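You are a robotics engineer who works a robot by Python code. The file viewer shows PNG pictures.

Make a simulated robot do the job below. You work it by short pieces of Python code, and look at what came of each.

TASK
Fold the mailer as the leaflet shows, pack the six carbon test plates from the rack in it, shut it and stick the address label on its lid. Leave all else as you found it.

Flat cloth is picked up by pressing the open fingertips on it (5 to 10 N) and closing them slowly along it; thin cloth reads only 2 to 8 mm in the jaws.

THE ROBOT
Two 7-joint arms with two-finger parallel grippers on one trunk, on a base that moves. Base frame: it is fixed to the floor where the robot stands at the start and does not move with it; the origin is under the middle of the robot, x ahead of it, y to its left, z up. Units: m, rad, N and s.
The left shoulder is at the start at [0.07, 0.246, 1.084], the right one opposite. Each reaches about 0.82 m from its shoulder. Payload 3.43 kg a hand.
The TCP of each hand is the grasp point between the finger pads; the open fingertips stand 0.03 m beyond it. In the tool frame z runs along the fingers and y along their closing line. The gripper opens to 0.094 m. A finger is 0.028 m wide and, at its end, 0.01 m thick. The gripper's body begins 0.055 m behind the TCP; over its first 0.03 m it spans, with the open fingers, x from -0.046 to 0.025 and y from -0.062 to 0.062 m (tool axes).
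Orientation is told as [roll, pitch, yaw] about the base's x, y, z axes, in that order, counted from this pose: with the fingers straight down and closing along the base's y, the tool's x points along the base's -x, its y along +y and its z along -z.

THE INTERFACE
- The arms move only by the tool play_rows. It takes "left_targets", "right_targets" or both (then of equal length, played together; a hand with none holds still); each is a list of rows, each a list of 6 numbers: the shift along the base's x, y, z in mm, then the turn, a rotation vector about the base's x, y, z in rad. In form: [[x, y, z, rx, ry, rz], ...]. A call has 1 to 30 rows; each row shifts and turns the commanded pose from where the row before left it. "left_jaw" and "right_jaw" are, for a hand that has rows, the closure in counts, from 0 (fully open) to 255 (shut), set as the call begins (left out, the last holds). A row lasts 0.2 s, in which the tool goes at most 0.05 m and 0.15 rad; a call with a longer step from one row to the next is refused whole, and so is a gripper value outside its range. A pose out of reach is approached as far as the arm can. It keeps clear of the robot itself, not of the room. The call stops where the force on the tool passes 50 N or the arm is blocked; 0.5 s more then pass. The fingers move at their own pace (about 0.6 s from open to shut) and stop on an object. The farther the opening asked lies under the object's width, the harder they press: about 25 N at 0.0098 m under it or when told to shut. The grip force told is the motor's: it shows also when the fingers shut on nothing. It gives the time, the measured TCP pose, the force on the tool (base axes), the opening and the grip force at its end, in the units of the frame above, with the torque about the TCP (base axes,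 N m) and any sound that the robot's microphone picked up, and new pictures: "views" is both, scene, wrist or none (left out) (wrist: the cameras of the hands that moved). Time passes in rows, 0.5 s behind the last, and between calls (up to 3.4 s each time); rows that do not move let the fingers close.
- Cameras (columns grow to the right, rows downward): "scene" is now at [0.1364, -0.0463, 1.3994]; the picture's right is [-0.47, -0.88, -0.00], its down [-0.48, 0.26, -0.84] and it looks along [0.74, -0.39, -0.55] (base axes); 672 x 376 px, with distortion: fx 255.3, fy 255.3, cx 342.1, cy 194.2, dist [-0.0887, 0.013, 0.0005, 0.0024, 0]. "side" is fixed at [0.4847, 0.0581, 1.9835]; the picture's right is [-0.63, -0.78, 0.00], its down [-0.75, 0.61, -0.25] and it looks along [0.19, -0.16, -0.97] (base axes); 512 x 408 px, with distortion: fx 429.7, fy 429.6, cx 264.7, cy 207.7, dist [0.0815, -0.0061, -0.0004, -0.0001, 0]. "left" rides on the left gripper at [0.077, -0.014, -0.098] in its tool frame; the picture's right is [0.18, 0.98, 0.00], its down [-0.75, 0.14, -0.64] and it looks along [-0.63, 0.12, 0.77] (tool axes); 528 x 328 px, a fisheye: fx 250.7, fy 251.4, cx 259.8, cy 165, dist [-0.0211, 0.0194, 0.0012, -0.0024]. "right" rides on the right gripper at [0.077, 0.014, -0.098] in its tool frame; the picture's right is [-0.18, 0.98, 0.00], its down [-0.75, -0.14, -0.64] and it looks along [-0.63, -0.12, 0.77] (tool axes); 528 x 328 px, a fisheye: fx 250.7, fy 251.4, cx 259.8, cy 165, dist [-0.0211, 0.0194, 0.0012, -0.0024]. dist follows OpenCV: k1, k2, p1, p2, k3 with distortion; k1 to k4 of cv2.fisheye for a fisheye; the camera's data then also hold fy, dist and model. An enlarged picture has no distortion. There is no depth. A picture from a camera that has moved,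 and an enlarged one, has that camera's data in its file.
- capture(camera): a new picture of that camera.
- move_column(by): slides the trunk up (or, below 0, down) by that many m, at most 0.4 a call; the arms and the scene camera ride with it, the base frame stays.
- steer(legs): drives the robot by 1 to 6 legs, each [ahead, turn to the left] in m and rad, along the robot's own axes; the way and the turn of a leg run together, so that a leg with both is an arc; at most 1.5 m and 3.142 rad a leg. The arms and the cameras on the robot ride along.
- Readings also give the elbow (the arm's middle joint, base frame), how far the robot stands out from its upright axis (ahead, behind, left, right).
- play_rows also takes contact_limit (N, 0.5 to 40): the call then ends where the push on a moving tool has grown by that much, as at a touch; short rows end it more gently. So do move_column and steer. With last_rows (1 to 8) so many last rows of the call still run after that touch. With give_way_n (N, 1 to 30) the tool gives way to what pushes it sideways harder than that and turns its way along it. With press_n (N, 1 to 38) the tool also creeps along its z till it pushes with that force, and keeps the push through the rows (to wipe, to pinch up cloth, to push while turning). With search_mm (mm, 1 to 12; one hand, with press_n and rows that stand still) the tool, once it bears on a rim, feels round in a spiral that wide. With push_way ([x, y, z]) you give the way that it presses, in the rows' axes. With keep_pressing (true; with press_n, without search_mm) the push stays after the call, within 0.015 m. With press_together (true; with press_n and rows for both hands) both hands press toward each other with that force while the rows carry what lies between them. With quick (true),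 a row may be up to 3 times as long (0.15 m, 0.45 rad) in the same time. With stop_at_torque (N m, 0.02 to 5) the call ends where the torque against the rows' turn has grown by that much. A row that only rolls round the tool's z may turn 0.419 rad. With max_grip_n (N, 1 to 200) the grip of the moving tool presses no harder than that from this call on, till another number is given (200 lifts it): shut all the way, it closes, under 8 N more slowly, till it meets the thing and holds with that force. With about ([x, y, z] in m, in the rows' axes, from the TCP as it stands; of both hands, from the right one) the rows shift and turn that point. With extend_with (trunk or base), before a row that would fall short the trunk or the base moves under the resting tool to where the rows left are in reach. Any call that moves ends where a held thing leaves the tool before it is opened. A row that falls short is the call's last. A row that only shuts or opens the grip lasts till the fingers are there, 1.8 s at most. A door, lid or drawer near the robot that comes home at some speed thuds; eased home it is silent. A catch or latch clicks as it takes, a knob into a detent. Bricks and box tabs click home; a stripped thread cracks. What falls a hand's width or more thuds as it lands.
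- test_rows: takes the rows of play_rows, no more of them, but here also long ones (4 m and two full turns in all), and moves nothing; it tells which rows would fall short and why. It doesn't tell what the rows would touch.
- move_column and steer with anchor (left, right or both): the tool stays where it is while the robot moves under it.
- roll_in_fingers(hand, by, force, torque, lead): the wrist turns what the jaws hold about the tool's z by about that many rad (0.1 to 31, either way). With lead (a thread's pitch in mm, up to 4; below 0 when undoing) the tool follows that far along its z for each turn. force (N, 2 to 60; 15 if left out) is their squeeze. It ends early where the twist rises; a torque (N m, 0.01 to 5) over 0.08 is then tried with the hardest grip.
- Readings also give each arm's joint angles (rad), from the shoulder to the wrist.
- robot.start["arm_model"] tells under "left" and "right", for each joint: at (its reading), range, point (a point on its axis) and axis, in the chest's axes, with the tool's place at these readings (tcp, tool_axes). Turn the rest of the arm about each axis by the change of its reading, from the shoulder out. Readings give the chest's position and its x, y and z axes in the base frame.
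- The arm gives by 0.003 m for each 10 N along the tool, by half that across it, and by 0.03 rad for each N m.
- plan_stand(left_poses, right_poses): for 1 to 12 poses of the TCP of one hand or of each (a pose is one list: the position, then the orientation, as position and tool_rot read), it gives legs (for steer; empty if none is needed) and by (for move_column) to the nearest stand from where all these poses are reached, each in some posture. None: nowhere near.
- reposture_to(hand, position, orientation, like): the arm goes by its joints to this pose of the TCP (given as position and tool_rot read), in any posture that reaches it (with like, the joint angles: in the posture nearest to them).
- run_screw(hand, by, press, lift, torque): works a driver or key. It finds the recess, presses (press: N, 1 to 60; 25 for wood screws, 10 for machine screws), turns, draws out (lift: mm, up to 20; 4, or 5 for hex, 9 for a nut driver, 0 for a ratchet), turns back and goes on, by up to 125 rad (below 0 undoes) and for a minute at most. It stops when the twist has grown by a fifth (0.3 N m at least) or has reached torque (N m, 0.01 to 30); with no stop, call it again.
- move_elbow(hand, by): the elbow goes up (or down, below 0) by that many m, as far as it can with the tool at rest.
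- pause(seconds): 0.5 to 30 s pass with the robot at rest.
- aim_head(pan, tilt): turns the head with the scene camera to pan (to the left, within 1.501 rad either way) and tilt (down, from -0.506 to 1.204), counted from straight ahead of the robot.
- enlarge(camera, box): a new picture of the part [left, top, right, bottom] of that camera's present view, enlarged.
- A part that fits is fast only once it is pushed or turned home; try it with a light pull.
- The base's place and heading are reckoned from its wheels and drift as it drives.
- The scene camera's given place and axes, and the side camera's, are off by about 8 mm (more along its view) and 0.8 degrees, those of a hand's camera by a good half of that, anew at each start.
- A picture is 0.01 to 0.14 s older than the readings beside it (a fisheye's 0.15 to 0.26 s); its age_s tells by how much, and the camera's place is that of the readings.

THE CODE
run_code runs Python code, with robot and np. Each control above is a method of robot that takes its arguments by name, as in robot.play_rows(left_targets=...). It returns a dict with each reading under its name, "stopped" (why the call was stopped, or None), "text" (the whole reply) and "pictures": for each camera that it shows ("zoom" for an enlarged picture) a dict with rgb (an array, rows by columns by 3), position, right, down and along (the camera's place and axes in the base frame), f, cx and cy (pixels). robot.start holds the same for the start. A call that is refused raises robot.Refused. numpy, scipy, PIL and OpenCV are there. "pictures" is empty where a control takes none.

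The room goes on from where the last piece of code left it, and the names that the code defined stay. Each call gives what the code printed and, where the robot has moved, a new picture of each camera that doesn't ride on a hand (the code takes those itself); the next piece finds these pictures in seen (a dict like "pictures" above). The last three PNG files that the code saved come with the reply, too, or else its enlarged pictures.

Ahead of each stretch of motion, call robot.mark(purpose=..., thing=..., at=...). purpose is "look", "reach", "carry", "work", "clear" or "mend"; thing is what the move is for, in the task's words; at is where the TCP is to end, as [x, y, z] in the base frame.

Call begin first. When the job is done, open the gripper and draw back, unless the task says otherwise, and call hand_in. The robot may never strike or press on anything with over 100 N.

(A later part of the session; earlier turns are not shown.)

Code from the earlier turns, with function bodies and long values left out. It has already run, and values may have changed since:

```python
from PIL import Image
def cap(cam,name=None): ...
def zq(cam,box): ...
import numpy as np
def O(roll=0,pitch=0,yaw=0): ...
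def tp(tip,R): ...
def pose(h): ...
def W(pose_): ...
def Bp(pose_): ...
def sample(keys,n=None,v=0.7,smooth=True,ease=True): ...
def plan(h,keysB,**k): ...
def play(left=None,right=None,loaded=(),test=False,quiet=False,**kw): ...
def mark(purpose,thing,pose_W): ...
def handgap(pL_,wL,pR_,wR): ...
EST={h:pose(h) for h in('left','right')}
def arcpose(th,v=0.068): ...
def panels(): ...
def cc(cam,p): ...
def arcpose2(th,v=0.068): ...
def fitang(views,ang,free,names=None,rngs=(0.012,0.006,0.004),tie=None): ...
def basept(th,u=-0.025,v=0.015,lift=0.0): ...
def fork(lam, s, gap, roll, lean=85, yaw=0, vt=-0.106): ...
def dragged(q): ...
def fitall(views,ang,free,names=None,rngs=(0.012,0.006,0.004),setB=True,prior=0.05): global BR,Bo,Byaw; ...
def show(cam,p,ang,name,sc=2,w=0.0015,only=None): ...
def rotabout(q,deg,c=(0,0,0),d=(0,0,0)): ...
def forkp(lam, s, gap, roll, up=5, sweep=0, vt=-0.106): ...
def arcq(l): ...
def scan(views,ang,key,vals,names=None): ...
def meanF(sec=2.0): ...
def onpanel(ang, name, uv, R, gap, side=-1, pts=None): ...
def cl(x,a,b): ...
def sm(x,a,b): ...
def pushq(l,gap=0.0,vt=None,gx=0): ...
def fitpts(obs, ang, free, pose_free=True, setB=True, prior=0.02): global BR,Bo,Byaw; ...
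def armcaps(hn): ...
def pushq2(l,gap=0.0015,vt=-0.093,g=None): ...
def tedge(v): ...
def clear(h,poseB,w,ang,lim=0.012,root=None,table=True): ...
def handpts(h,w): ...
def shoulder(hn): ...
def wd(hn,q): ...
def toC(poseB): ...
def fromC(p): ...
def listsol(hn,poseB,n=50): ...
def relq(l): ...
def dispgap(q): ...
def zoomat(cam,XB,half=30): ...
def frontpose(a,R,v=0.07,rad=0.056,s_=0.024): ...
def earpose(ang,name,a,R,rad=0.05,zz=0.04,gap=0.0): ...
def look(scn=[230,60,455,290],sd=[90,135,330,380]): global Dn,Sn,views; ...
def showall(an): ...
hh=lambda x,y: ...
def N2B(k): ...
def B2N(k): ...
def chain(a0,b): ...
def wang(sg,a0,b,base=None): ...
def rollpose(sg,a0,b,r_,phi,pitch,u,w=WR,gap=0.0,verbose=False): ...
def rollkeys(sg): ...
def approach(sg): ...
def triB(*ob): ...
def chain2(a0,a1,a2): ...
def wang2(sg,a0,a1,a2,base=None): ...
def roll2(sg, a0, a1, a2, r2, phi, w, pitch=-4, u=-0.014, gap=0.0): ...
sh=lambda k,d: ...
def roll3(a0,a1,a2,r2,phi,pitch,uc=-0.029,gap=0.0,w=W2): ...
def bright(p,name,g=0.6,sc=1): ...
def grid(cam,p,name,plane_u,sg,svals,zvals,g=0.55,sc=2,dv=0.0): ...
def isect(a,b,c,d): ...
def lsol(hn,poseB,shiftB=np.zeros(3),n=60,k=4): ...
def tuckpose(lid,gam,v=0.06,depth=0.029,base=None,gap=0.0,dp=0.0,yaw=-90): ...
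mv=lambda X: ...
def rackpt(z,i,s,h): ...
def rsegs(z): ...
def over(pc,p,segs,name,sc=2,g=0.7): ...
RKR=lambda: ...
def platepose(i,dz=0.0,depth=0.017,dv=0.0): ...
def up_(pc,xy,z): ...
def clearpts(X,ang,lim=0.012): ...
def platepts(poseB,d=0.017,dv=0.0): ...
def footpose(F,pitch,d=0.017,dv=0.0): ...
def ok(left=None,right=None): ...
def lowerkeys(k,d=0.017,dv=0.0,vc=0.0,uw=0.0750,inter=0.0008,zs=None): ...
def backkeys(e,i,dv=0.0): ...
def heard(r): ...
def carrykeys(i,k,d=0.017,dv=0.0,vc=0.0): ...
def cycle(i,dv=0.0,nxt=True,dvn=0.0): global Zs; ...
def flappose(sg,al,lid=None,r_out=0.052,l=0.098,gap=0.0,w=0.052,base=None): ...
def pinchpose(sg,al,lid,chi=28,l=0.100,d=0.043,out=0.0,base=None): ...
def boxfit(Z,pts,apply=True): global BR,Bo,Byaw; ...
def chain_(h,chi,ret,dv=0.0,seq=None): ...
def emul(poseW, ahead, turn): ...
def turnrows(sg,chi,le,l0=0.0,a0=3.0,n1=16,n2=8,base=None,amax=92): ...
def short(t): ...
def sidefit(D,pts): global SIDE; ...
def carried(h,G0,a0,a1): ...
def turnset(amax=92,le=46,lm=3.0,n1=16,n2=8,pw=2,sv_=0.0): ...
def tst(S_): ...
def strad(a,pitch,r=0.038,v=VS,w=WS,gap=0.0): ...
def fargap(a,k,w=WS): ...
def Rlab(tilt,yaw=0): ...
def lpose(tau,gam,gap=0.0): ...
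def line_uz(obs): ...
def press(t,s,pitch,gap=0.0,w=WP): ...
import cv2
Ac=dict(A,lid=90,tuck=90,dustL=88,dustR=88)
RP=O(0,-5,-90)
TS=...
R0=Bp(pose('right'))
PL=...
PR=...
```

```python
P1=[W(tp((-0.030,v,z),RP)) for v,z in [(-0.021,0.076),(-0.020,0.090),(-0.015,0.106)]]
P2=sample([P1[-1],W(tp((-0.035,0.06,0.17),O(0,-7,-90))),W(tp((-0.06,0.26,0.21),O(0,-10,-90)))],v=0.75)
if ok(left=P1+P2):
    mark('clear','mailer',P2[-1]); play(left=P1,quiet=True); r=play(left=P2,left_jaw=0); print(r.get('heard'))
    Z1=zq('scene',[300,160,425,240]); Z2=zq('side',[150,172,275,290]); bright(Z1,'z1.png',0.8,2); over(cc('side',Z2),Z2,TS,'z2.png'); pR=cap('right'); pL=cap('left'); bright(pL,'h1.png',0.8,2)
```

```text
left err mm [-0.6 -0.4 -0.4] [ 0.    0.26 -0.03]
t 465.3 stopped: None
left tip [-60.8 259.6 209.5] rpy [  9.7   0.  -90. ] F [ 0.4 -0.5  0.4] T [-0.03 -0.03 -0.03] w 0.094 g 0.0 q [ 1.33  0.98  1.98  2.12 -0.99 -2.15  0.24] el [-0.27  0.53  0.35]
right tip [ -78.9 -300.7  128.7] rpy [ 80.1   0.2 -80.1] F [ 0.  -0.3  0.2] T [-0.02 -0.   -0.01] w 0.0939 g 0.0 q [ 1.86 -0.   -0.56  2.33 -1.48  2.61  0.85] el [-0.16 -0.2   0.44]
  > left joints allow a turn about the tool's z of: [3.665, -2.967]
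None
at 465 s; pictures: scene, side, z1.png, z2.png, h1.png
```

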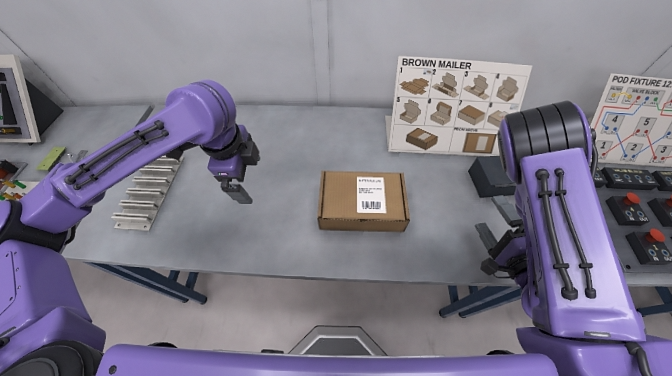

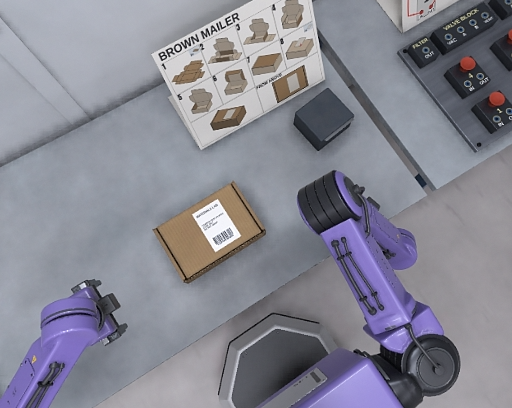

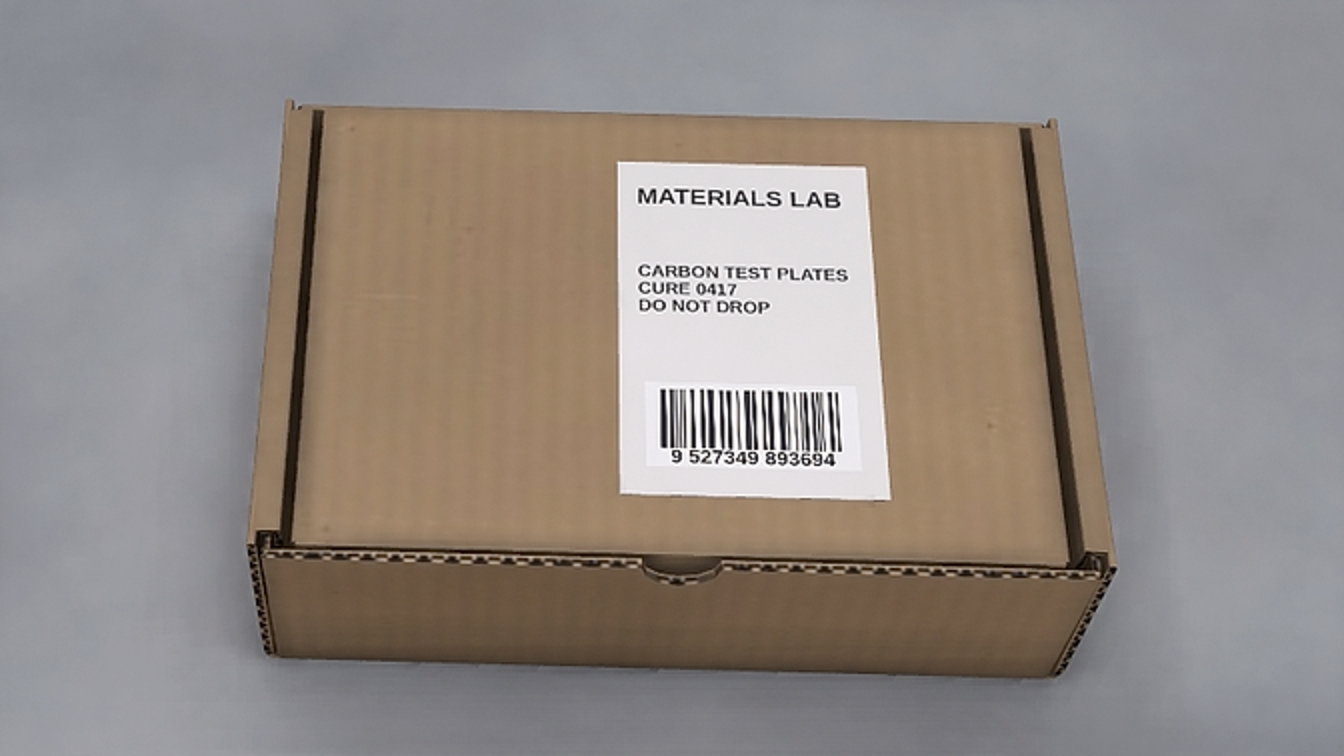

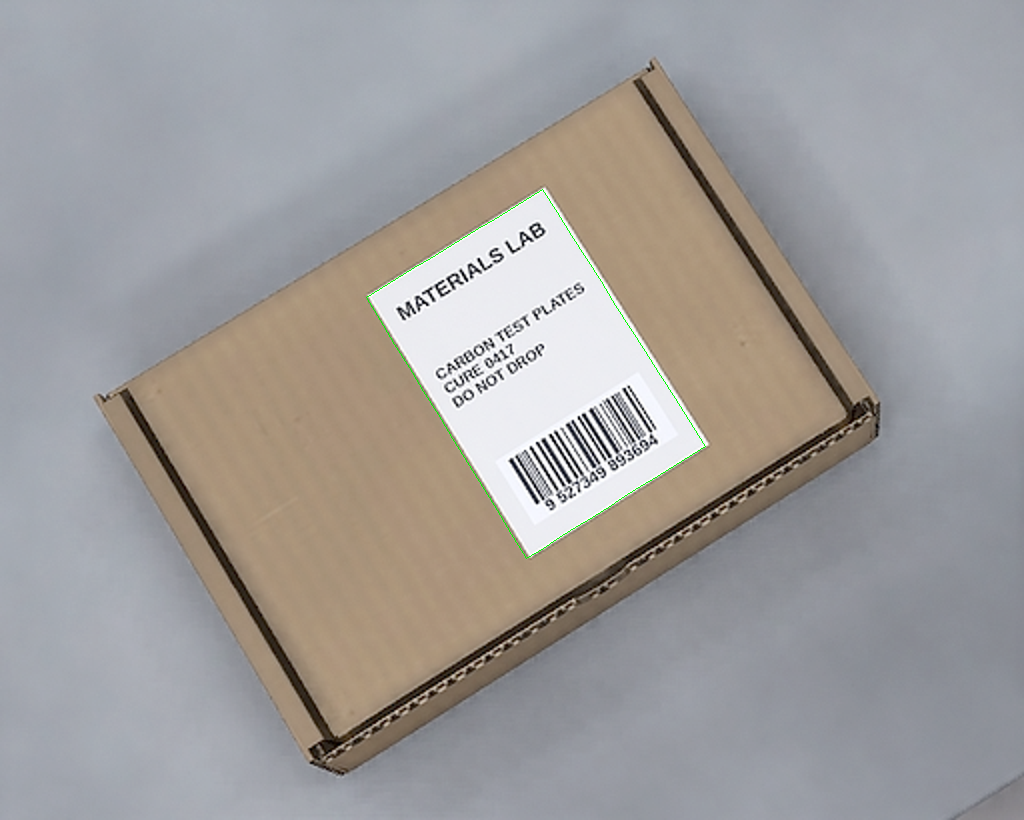

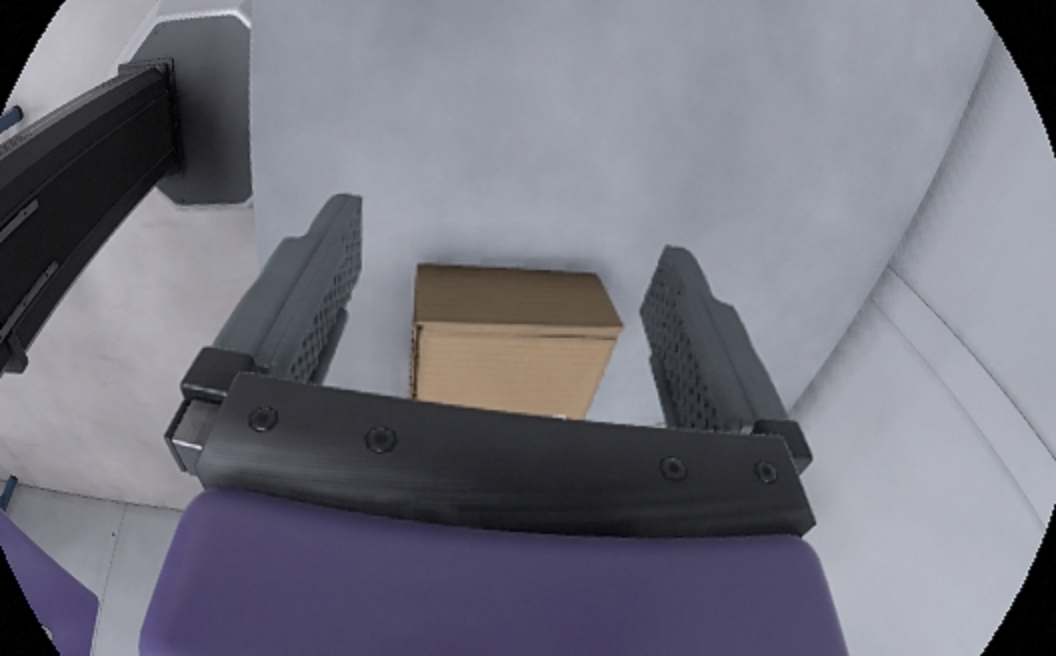

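```python
r=robot.pause(seconds=8); print(r['stopped'],r.get('heard'))
Z1b=zq('scene',[300,160,425,240]); 
a=np.asarray(Z1['rgb']).astype(float).mean(2); b=np.asarray(Z1b['rgb']).astype(float).mean(2)
for nm,(x0,y0,x1,y1) in dict(label_near=(300,220,455,258),front=(300,262,380,300),label_far=(300,72,440,110)).items():
    print(nm,np.round(cv2.phaseCorrelate(a[y0:y1,x0:x1].copy(),b[y0:y1,x0:x1].copy())[0],2))
s0=robot.start['pictures']['side']; s1=cap('side')
Image.fromarray(np.hstack([np.asarray(s0['rgb']),np.asarray(s1['rgb'])]).astype(np.uint8)).resize((1536,612),Image.BICUBIC).save('c1.png')
Zk=zq('scene',[60,135,230,245]); bright(Zk,'c2.png',0.9,2); bright(Z1b,'c3.png',0.8,2)
```

```text
None None
label_near [-0.11  0.06]
front [-0.13  0.04]
label_far [-0.05  0.01]
at 473 s; pictures: scene, side, c1.png, c2.png, c3.png
```

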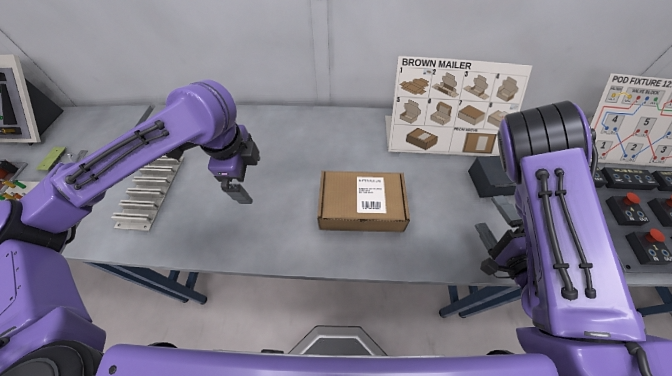

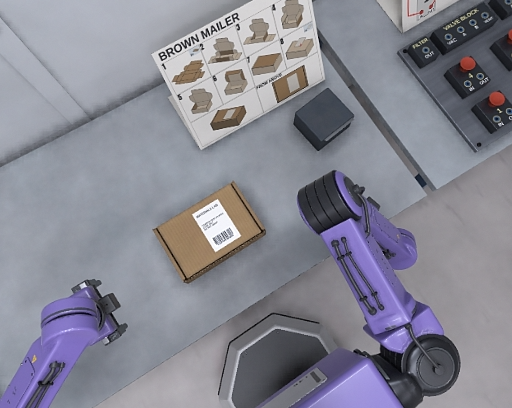

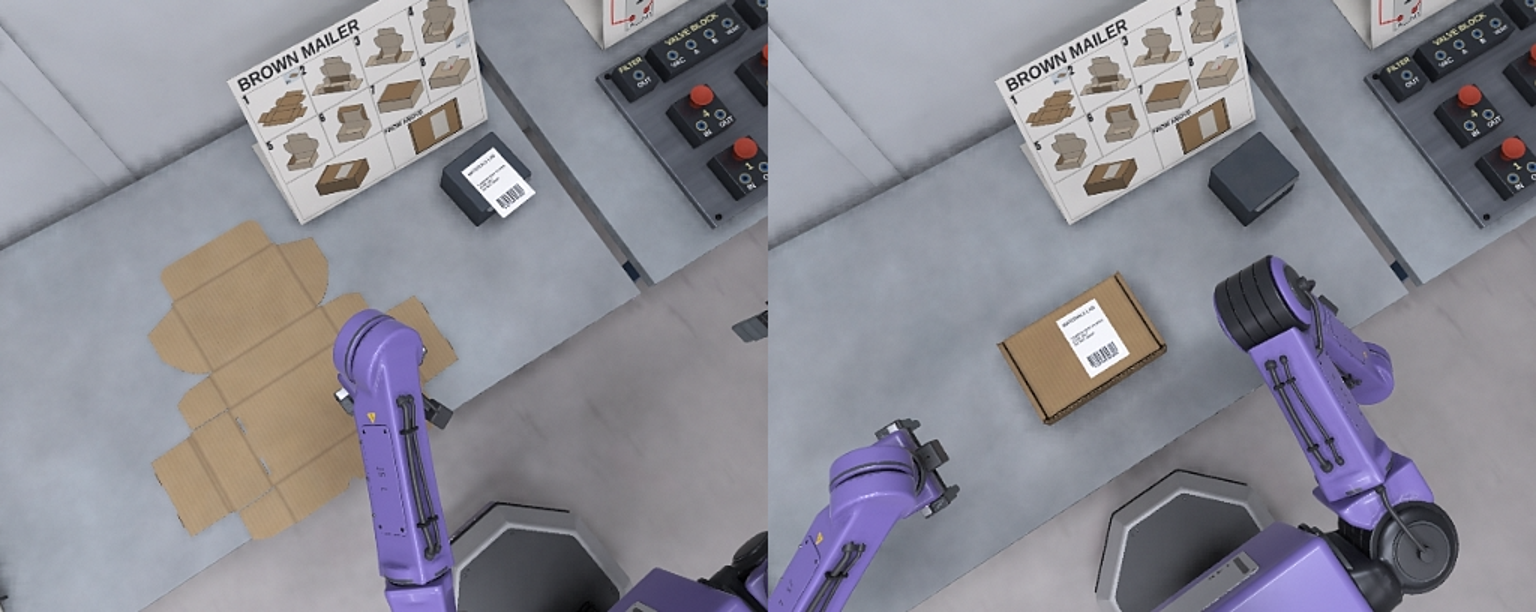

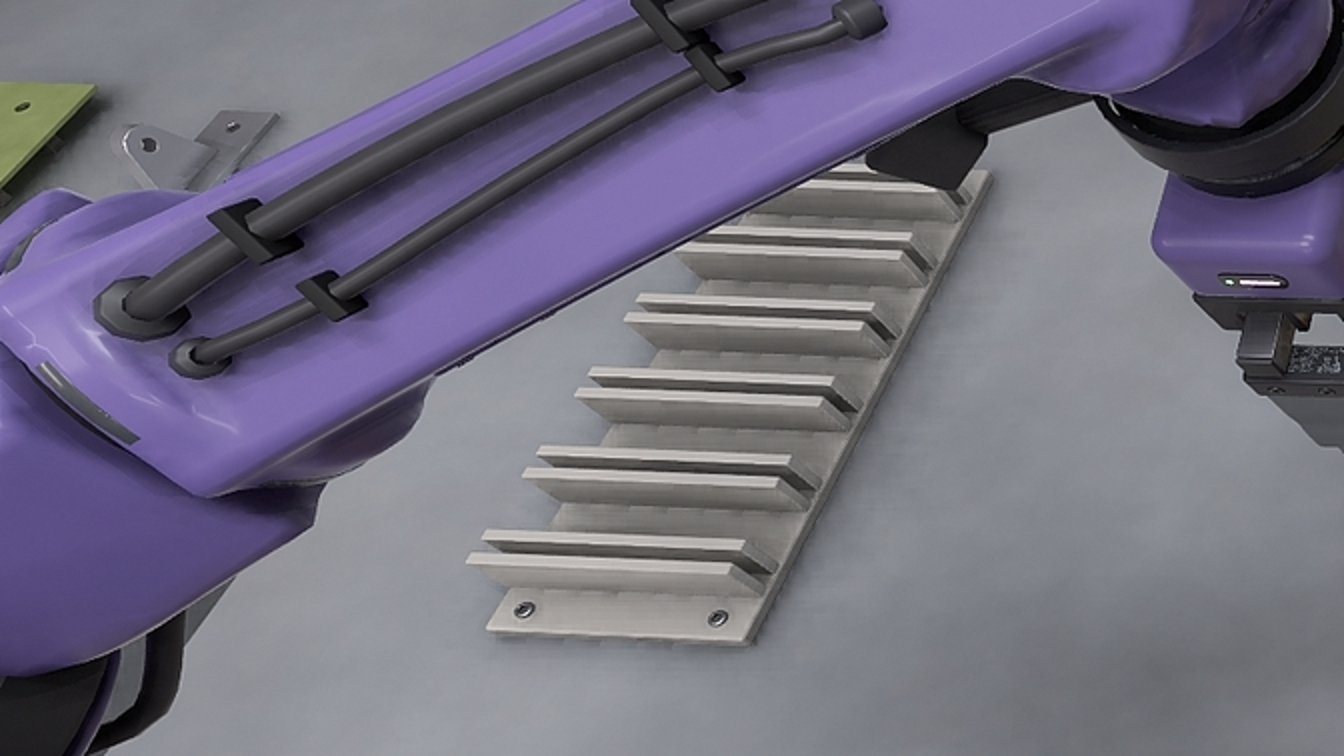

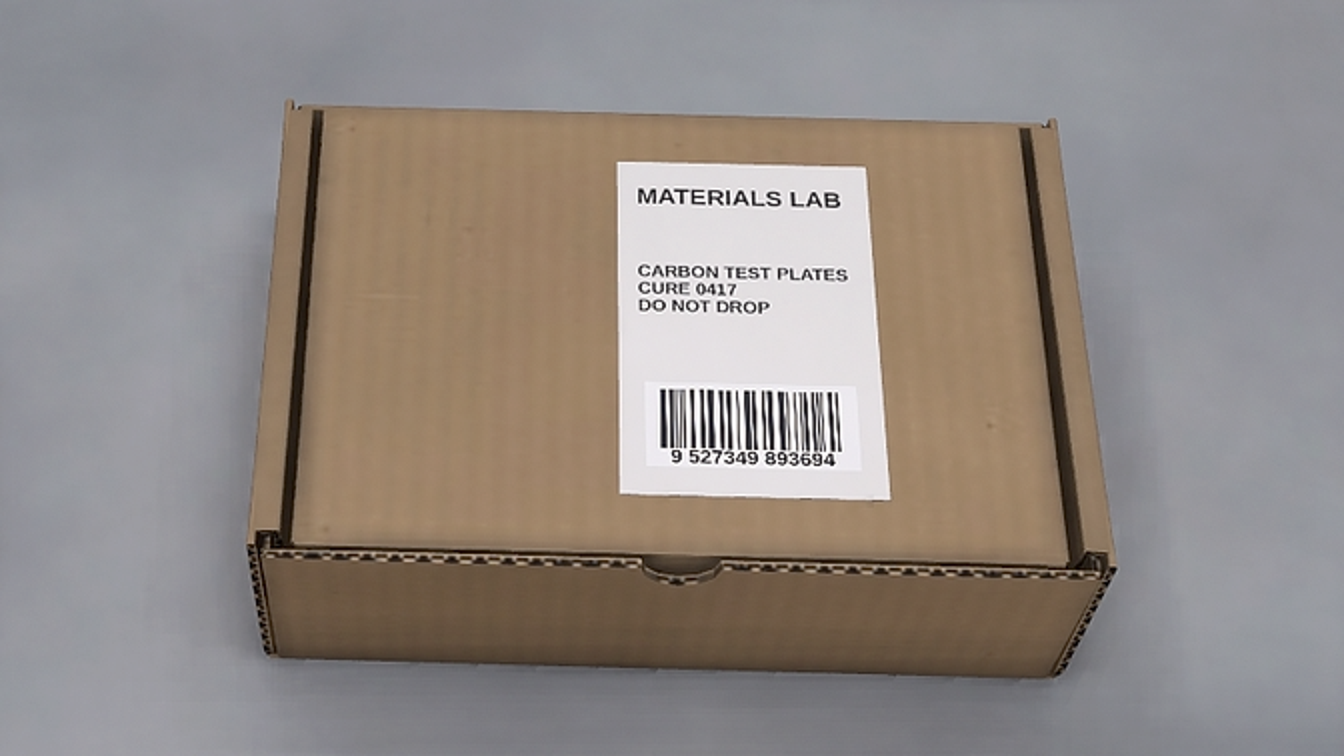

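Request:
hand_in()

```text
Handed in.
```

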